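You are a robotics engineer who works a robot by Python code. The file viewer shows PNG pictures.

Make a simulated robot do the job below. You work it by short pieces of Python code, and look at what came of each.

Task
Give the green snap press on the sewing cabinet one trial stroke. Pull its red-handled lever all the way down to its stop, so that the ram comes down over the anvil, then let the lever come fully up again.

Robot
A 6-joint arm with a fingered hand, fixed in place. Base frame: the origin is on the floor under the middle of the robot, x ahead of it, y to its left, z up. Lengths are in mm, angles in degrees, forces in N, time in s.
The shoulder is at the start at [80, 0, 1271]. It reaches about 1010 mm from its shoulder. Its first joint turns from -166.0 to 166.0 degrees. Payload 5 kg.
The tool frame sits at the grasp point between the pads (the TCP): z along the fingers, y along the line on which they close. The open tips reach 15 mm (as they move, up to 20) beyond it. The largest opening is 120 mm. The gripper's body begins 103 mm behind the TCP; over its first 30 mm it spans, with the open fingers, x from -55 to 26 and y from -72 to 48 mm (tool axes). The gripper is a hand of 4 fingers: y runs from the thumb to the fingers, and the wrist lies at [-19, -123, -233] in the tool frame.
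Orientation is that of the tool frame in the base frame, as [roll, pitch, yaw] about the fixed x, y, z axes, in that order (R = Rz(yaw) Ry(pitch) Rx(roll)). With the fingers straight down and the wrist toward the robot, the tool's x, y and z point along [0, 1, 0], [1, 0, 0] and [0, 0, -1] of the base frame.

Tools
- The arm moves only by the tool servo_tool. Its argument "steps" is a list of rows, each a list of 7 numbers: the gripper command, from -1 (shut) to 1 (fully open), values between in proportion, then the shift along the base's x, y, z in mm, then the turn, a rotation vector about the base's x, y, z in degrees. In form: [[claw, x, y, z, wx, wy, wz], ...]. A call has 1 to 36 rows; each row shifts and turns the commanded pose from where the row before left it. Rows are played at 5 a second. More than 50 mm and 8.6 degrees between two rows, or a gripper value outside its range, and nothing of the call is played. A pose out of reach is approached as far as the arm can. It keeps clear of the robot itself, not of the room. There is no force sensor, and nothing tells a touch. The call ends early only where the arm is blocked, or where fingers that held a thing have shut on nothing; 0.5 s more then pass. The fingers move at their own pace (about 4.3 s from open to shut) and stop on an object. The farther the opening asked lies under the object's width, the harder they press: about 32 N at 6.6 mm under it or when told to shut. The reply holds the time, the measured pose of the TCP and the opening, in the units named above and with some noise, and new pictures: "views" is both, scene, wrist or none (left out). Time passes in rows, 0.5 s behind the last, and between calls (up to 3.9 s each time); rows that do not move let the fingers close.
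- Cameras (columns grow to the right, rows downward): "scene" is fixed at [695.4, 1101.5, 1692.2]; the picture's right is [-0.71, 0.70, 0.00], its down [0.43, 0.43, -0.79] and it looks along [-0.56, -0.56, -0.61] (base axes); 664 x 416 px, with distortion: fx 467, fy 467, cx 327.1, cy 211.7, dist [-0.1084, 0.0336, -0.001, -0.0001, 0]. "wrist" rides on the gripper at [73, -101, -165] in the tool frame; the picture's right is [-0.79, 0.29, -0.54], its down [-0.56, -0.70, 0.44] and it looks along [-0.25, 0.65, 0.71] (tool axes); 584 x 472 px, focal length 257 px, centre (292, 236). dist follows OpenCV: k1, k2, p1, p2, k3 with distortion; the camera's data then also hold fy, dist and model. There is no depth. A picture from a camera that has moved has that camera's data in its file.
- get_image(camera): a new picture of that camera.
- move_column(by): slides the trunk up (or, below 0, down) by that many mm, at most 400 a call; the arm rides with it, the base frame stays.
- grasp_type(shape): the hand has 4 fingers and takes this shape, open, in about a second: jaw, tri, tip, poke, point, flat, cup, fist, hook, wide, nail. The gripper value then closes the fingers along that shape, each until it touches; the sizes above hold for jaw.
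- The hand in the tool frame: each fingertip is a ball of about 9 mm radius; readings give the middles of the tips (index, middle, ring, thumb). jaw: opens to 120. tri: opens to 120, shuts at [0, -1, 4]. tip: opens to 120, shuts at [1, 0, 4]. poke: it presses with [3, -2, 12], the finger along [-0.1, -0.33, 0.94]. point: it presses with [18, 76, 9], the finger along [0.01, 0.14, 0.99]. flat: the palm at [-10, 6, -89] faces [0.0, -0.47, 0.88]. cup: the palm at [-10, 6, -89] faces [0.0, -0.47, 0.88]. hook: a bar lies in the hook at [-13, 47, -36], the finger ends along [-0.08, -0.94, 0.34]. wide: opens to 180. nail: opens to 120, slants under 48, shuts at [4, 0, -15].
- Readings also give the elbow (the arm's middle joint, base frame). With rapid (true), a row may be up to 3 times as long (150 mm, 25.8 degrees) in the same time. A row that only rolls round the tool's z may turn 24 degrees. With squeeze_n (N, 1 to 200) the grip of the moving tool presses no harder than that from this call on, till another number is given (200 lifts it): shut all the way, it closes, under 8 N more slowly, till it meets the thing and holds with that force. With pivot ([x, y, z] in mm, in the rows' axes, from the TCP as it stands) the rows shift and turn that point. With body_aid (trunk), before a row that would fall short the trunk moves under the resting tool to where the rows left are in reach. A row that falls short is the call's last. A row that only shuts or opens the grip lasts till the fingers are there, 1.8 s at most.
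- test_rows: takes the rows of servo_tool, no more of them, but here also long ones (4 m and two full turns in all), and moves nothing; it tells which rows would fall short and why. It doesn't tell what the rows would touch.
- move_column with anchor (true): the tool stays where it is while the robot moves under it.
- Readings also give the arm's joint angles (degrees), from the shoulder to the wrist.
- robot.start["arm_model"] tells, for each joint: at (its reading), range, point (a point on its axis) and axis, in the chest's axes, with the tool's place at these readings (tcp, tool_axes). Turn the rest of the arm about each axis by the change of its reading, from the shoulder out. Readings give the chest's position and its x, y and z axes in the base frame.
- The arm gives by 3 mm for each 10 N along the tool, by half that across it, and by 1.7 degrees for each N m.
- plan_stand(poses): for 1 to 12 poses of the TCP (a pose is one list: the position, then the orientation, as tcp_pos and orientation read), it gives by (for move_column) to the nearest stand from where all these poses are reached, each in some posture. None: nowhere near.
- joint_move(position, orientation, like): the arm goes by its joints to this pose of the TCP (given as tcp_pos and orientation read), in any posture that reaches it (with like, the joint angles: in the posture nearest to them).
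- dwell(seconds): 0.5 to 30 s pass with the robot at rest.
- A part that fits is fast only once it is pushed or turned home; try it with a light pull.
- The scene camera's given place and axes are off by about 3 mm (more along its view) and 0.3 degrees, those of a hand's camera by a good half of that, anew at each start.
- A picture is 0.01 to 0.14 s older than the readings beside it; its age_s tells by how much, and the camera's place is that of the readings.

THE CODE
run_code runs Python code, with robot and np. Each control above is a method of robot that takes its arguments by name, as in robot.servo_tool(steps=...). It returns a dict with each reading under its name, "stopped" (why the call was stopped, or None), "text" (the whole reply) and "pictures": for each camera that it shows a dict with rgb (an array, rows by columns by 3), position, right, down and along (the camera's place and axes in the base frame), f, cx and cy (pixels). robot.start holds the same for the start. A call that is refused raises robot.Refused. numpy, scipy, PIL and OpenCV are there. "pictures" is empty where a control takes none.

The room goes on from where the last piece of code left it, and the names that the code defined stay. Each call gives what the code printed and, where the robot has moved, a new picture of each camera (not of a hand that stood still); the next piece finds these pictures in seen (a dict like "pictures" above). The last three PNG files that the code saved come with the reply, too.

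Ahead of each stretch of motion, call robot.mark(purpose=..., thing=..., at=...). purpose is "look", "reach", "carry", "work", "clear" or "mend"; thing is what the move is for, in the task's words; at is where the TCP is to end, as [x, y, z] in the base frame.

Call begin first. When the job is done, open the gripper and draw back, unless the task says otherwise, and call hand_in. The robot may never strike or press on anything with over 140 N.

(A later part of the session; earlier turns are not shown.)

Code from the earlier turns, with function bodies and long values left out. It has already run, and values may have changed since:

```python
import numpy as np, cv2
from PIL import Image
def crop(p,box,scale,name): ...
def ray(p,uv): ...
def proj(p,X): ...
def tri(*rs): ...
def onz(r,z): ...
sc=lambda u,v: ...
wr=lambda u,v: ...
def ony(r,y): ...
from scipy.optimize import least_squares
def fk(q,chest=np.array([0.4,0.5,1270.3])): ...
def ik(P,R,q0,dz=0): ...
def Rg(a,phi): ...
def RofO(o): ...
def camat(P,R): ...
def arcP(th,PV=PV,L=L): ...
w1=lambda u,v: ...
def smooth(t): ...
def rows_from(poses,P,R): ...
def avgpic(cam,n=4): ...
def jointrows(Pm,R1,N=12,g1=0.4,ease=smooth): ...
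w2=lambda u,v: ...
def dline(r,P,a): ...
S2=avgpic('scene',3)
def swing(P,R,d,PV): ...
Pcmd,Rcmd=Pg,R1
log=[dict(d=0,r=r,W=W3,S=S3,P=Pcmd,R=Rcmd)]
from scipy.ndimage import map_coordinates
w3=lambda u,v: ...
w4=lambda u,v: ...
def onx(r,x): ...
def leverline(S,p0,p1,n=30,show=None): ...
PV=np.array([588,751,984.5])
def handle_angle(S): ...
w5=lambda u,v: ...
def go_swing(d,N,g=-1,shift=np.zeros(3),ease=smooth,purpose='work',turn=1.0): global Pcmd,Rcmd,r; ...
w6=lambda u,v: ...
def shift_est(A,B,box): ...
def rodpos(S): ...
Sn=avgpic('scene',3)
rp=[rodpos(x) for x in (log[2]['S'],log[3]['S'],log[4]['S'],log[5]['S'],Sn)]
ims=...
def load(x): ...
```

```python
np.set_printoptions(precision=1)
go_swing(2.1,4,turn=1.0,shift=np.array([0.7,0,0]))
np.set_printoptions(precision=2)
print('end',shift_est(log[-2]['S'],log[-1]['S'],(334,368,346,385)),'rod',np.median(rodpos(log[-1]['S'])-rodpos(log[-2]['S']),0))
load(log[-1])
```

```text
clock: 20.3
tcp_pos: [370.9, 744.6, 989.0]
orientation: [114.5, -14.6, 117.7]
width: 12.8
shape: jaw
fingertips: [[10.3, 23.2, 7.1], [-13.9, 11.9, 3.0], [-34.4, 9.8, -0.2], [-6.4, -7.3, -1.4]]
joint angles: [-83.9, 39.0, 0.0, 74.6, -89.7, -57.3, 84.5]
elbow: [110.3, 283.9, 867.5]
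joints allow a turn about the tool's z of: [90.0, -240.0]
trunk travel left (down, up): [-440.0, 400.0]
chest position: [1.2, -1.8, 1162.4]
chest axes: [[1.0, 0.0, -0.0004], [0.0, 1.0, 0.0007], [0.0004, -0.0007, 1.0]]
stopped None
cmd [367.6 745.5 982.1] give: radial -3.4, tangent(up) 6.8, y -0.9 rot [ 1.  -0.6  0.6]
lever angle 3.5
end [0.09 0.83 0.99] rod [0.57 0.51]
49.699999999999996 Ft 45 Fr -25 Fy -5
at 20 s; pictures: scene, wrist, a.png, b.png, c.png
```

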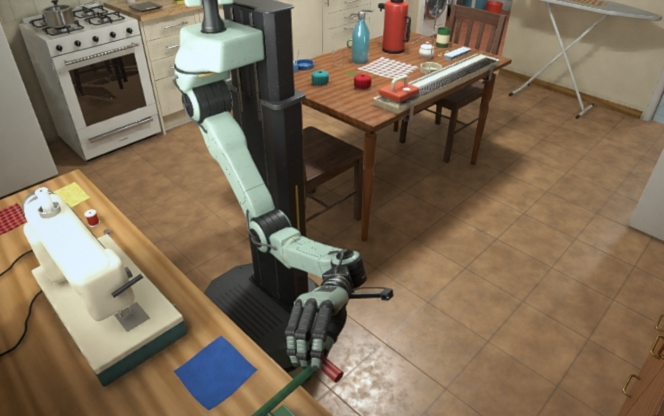

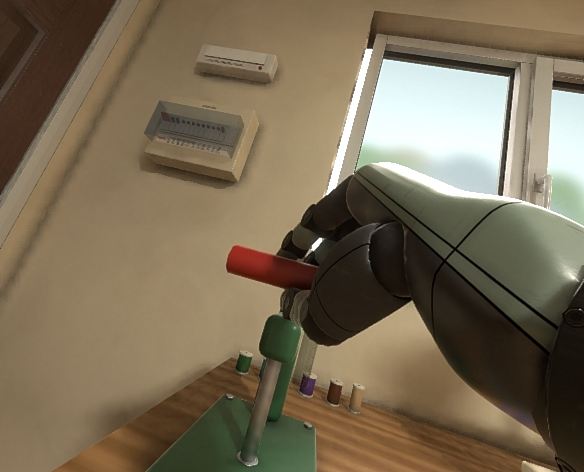

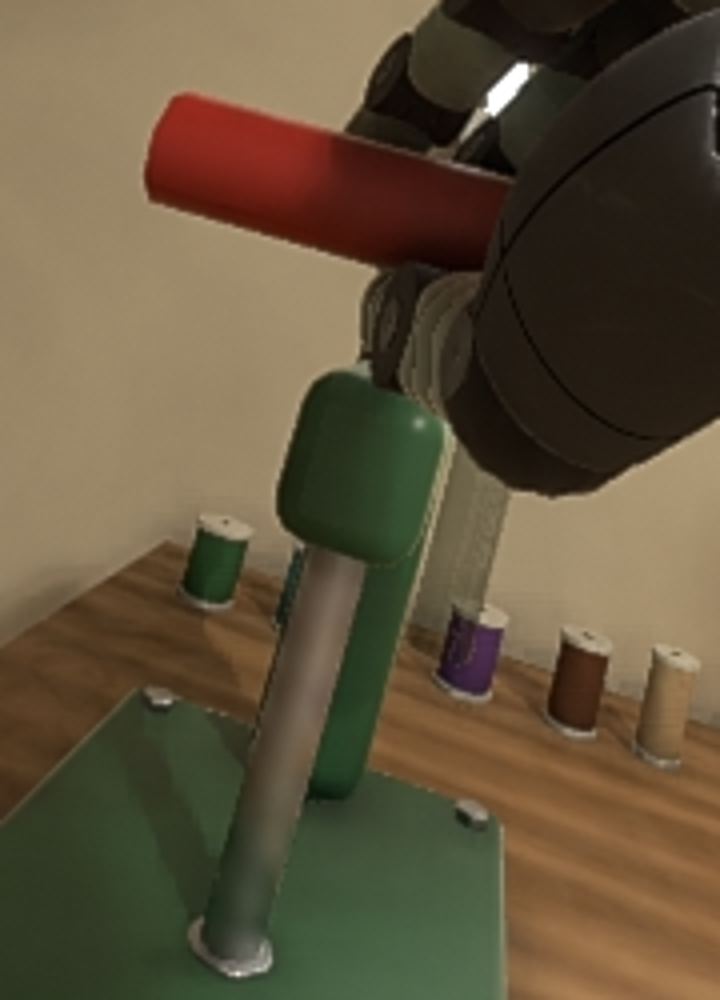

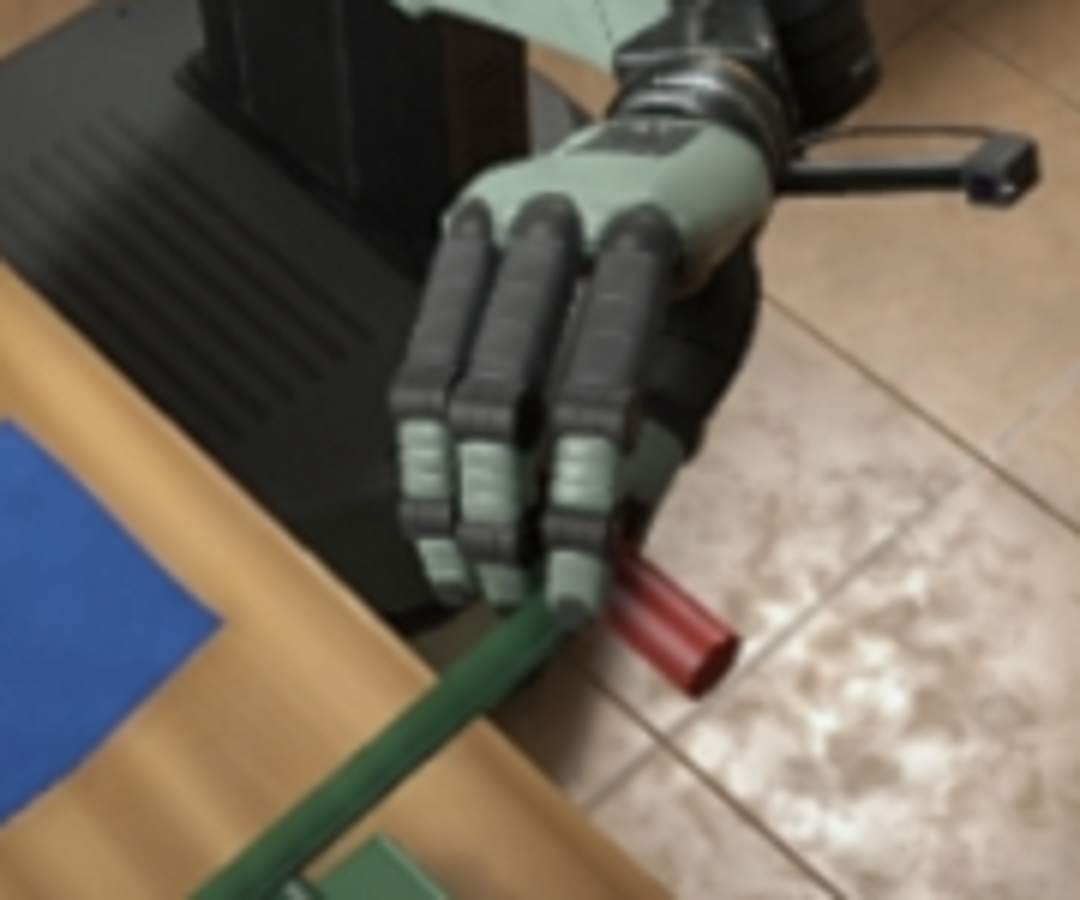

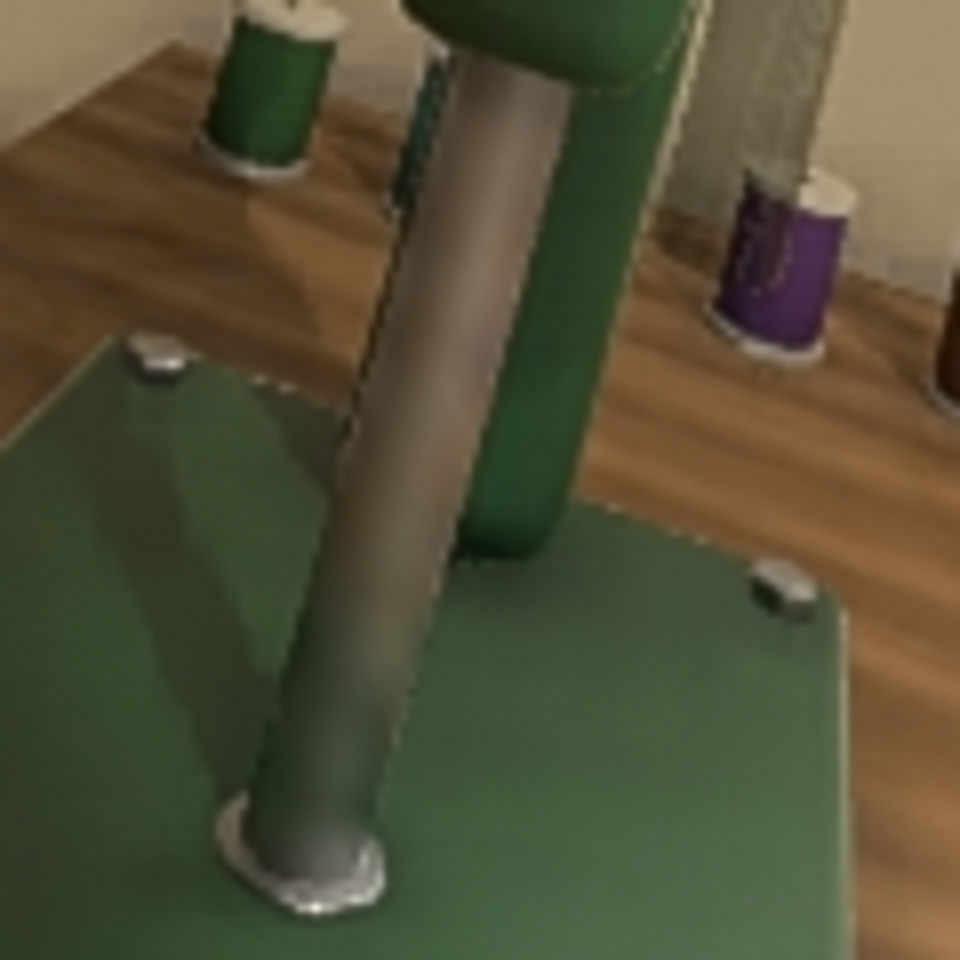

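```python
np.set_printoptions(precision=1)
go_swing(1.1,3,turn=0.5)
np.set_printoptions(precision=2)
print('end',shift_est(log[-2]['S'],log[-1]['S'],(334,368,346,386)),'rod',np.median(rodpos(log[-1]['S'])-rodpos(log[-2]['S']),0))
load(log[-1])
```

```text
clock: 21.2
tcp_pos: [370.6, 745.2, 989.3]
orientation: [113.7, -14.1, 117.9]
width: 12.8
shape: jaw
fingertips: [[9.3, 24.9, 6.7], [-14.0, 13.3, 4.0], [-34.4, 9.8, -0.2], [-5.7, -6.7, -0.6]]
joint angles: [-83.9, 38.7, 0.0, 74.1, -90.8, -56.8, 85.4]
elbow: [108.9, 280.5, 868.9]
joints allow a turn about the tool's z of: [90.0, -240.0]
trunk travel left (down, up): [-440.0, 400.0]
chest position: [1.1, -1.2, 1160.9]
chest axes: [[1.0, 0.0, -0.0001], [0.0, 1.0, 0.0012], [0.0001, -0.0012, 1.0]]
stopped None
cmd [367.7 745.5 977.9] give: radial -3.2, tangent(up) 11.3, y -0.3 rot [ 0.9 -1.   0.6]
lever angle 3.5
end [ 0. -0.  1.] rod [ 0.01 -0.01]
50.8 Ft 72 Fr -28 Fy 2
at 21 s; pictures: scene, wrist, a.png, b.png, c.png
```

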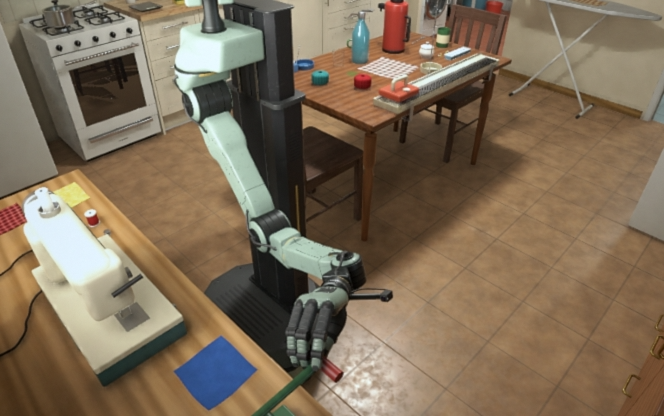

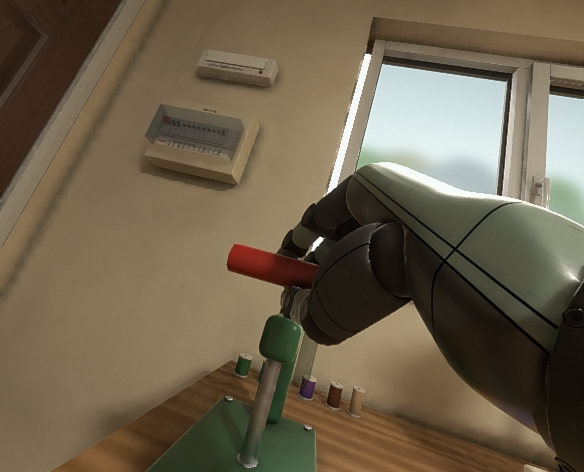

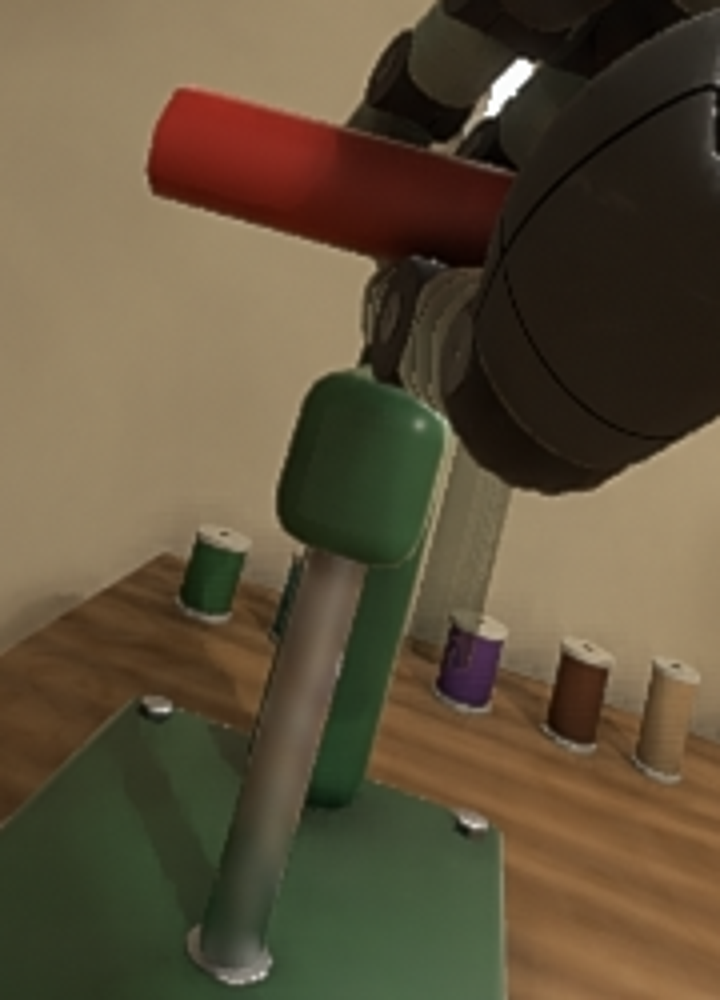

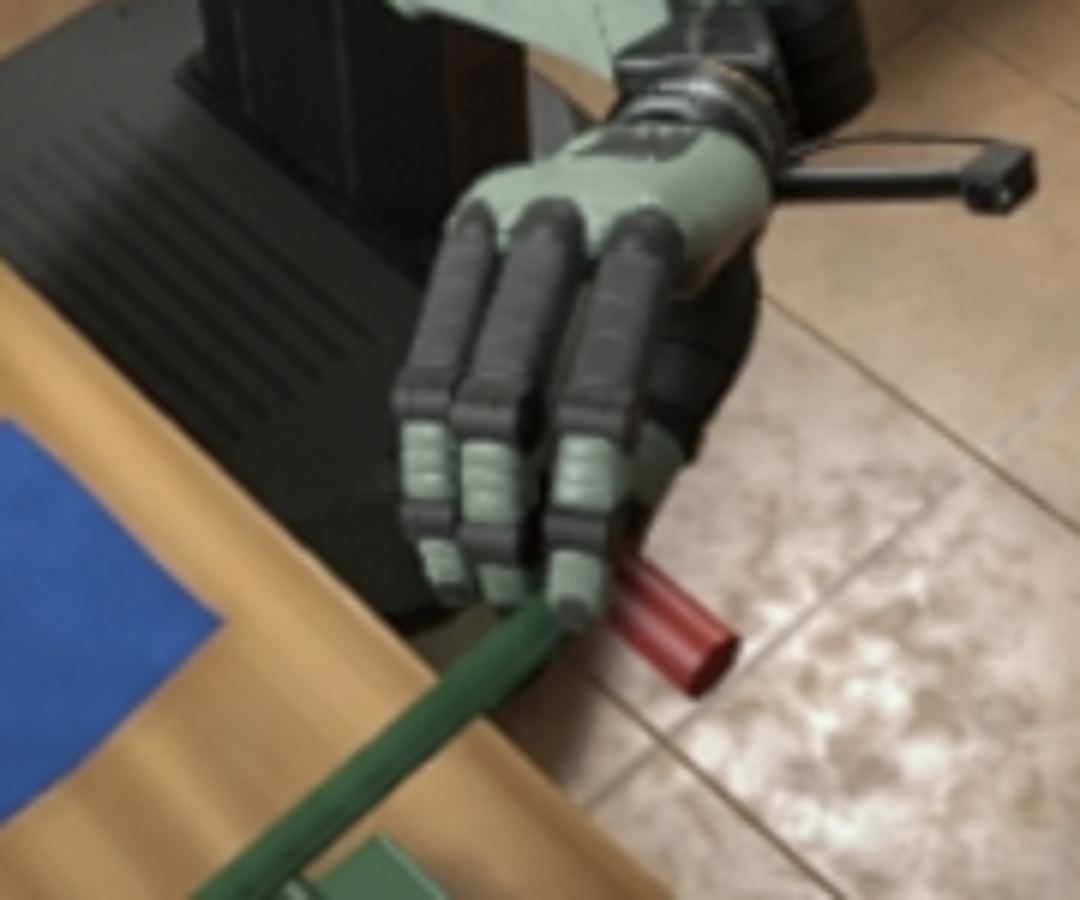

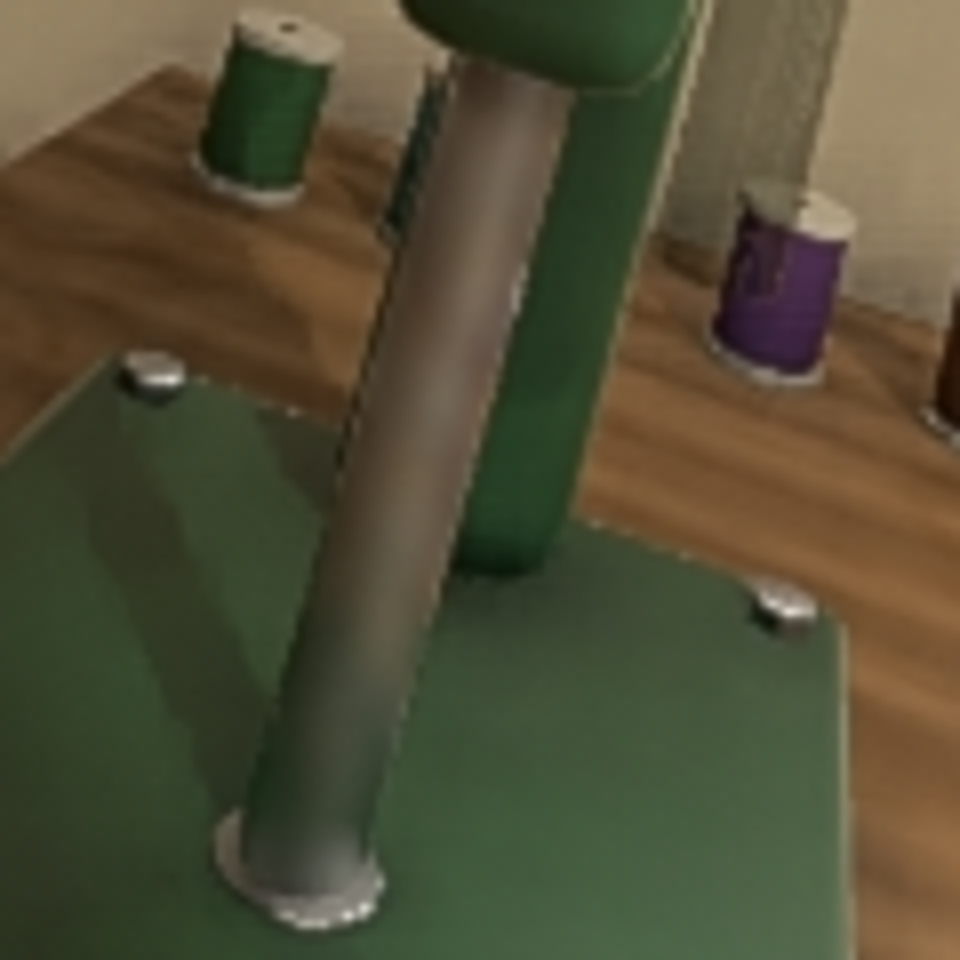

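```python
np.set_printoptions(precision=1)
go_swing(-45.4,16,turn=43/45.4,shift=np.array([1.4,0,-1.4]))
load(log[-1])
```

```text
clock: 24.8
tcp_pos: [431.8, 744.4, 1134.7]
orientation: [157.5, -28.9, 101.2]
width: 12.7
shape: jaw
fingertips: [[9.6, 22.8, 5.3], [-15.1, 11.7, 2.9], [-34.4, 9.8, -0.2], [-7.3, -9.0, -1.4]]
joint angles: [-74.3, 66.3, 0.0, 74.6, -41.1, -87.7, 60.3]
elbow: [184.5, 373.0, 1033.4]
joints allow a turn about the tool's z of: [50.0, -150.0]
trunk travel left (down, up): [-440.0, 400.0]
chest position: [-1.6, -0.1, 1162.0]
chest axes: [[1.0, 0.0, -0.0001], [0.0, 1.0, -0.0001], [0.0001, 0.0001, 1.0]]
stopped None
cmd [ 430.   745.5 1135.3] give: radial -1.7, tangent(up) 0.8, y -1.1 rot [ 0.8 -0.9  0.2]
lever angle 45.6
5.399999999999999 Ft 6 Fr -10 Fy -8
at 25 s; pictures: scene, wrist, a.png, b.png, c.png
```

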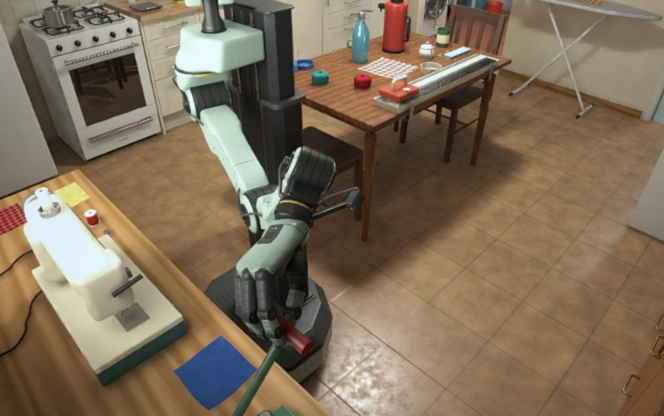

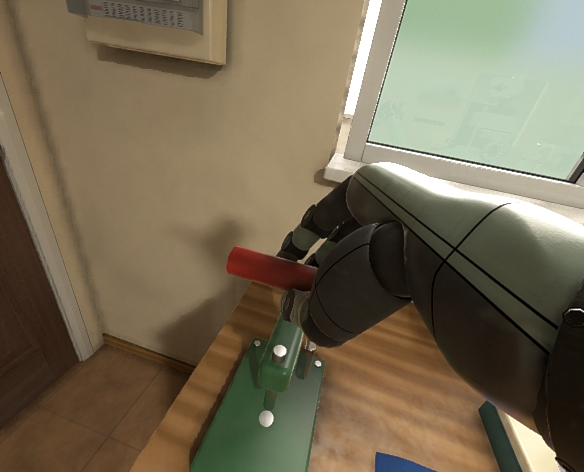

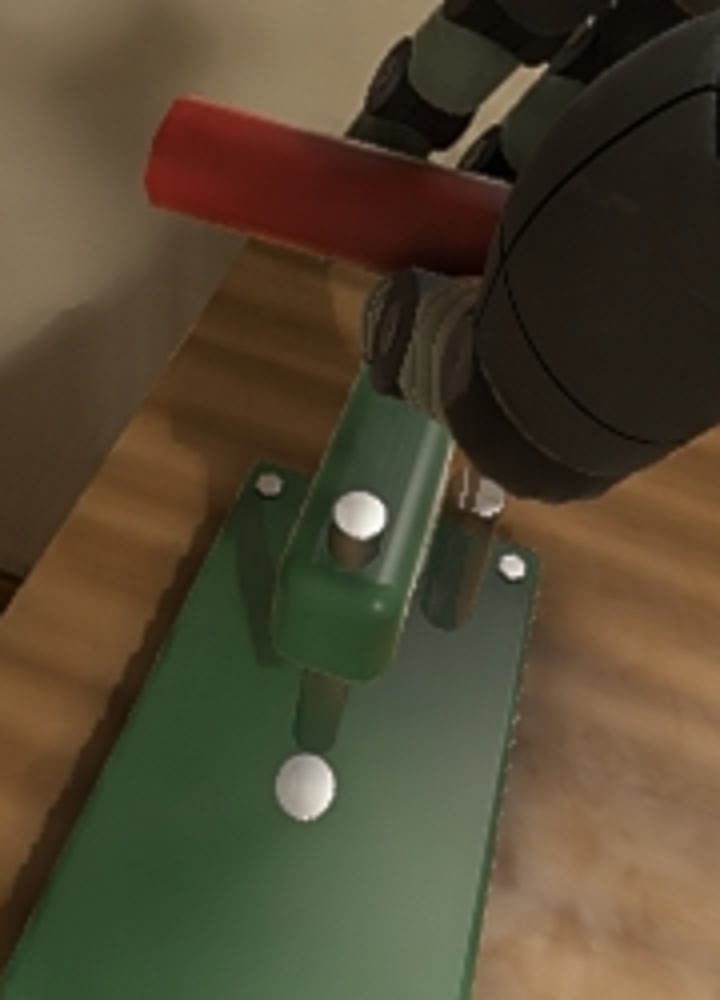

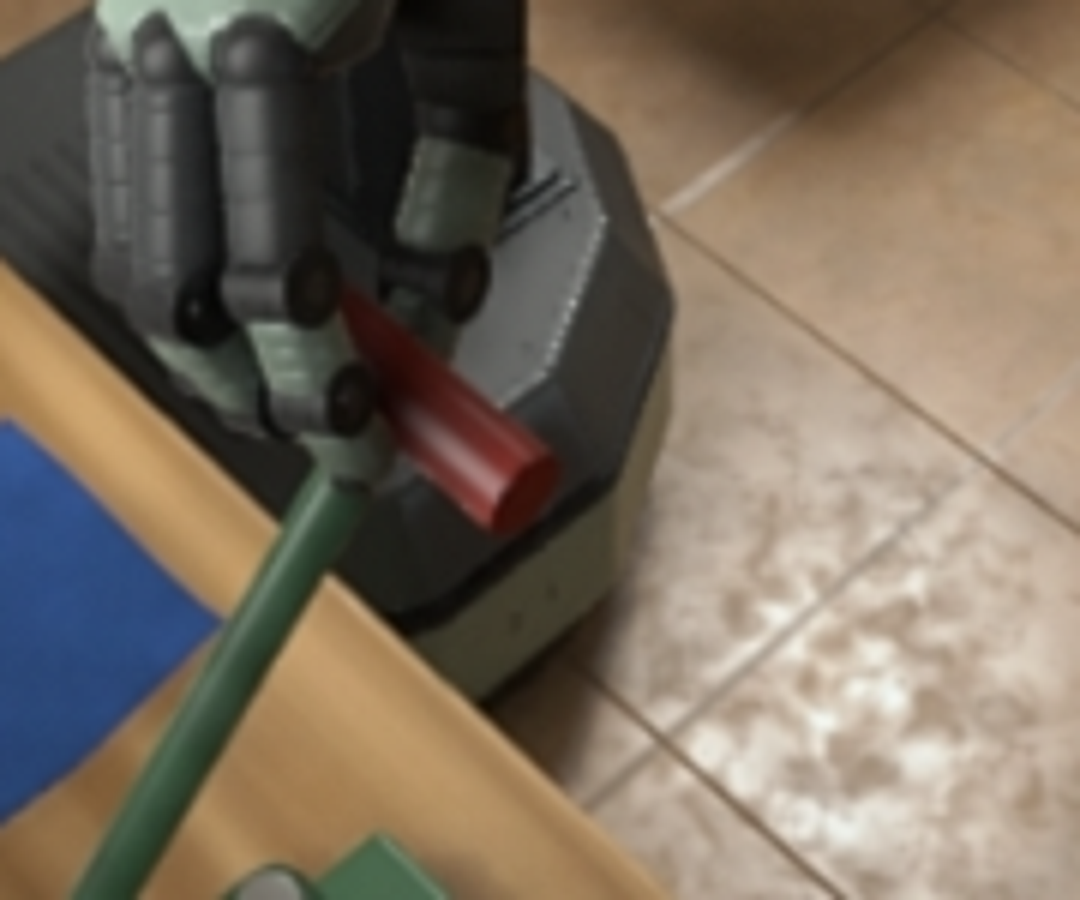

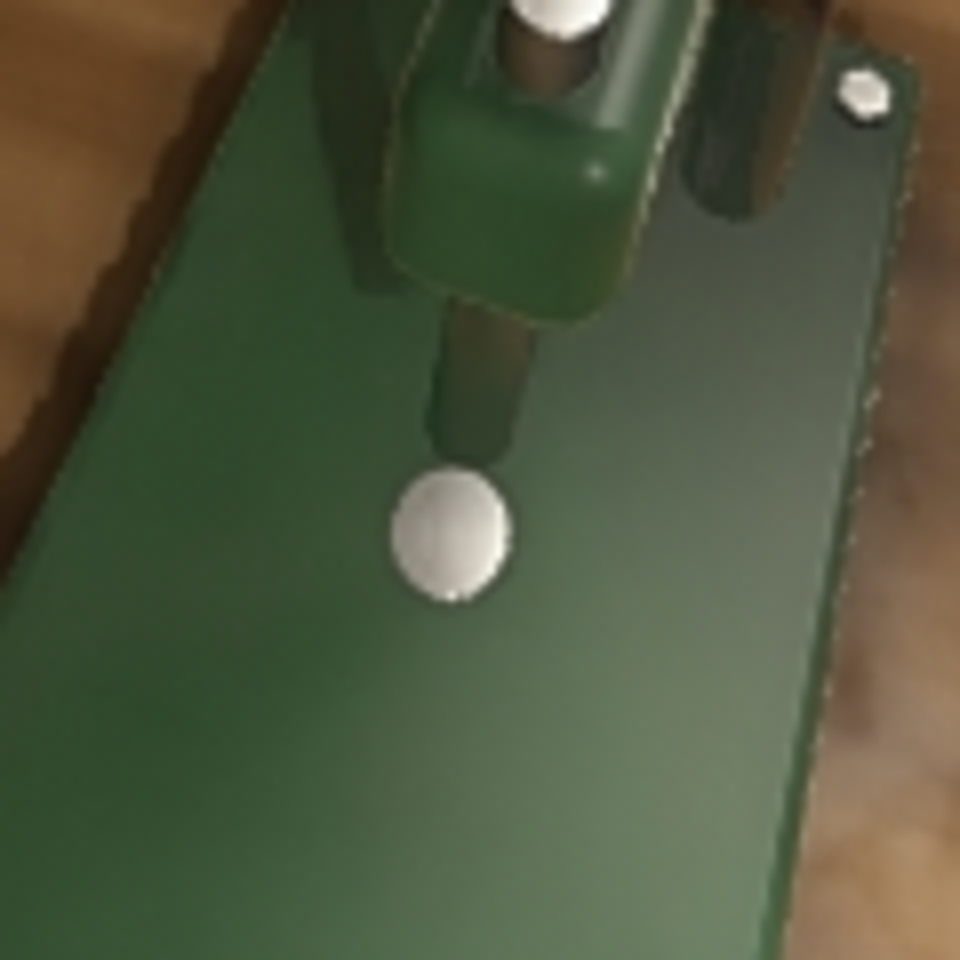

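```python
zt=Rg(70,0)[:,2];yt=Rg(70,0)[:,1]
Pk=Pcmd-85*zt+4*yt
Pe=np.array([345,730,1255.])
N=12
poses=[(0.0,Pcmd,Rcmd)]
for i in range(1,N+1):
    t=smooth(i/N)
    poses.append((1,(1-t)**2*Pcmd+2*t*(1-t)*Pk+t*t*Pe,Rcmd))
rows=rows_from(poses,Pcmd,Rcmd)
rows[0]=[0.0,0,0,0,0,0,0]
t=robot.test_rows(steps=rows)['text'];print(t)
assert t.startswith('every row')
robot.mark(purpose="clear",thing="red-handled lever of the snap press",at=[float(x) for x in Pe])
r=robot.servo_tool(steps=rows)
print(r['text'],r['stopped'])
Pcmd=Pe
Sf=avgpic('scene',3);Wf=avgpic('wrist',2)
np.set_printoptions(precision=2)
print('angle now',handle_angle(Sf),'at start',handle_angle(S2))
for nm,box in dict(handle=(290,330,316,358),rod=(240,380,262,404),cloth=(180,340,235,410),base=(272,400,296,414)).items():
    print(nm,shift_est(S2,Sf,box))
crop(Sf,(200,186,400,416),4,'a.png')
```

```text
every row is in reach
fingertips at the last pose, as now bent (base frame): [[368.0, 740.0, 1260.0], [360.0, 717.0, 1247.0], [361.0, 698.0, 1240.0], [339.0, 722.0, 1248.0]]
clock: 29.2
tcp_pos: [347.3, 729.4, 1253.0]
orientation: [158.6, -28.2, 100.6]
width: 119.1
shape: jaw
fingertips: [[8.2, 64.9, 4.5], [-14.4, 68.7, 5.9], [-35.6, 69.0, 0.5], [0.7, -69.9, 1.7]]
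joint angles: [-81.6, 78.0, 0.0, 73.6, -47.2, -99.3, 55.4]
elbow: [139.8, 402.9, 1116.4]
joints allow a turn about the tool's z of: [50.0, -160.0]
trunk travel left (down, up): [-440.0, 400.0]
chest position: [-1.7, 0.0, 1162.0]
chest axes: [[1.0, 0.0, 0.0], [0.0, 1.0, -0.0003], [0.0, 0.0003, 1.0]] None
angle now 45.7 at start 45.9
handle [ 0.01 -0.    1.  ]
rod [ 0.03 -0.22  0.95]
cloth [-0.01  0.04  0.98]
base [0.1  0.01 0.98]
at 29 s; pictures: scene, wrist, a.png
```

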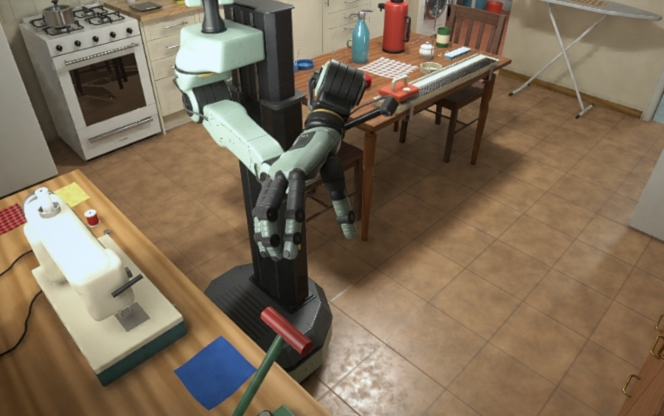

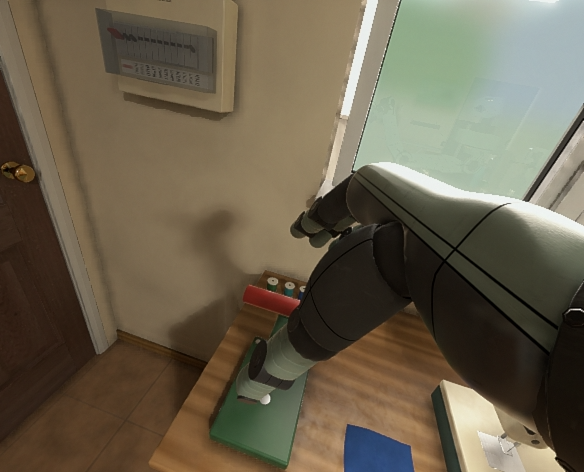

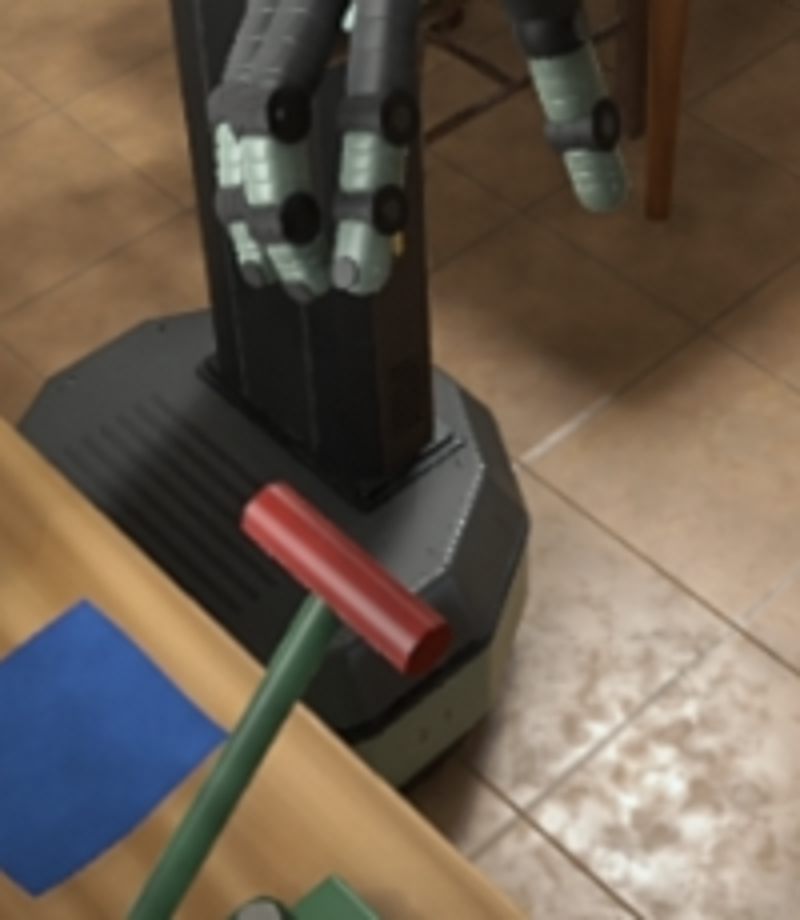

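Request:
hand_in()

```text
Handed in.
```

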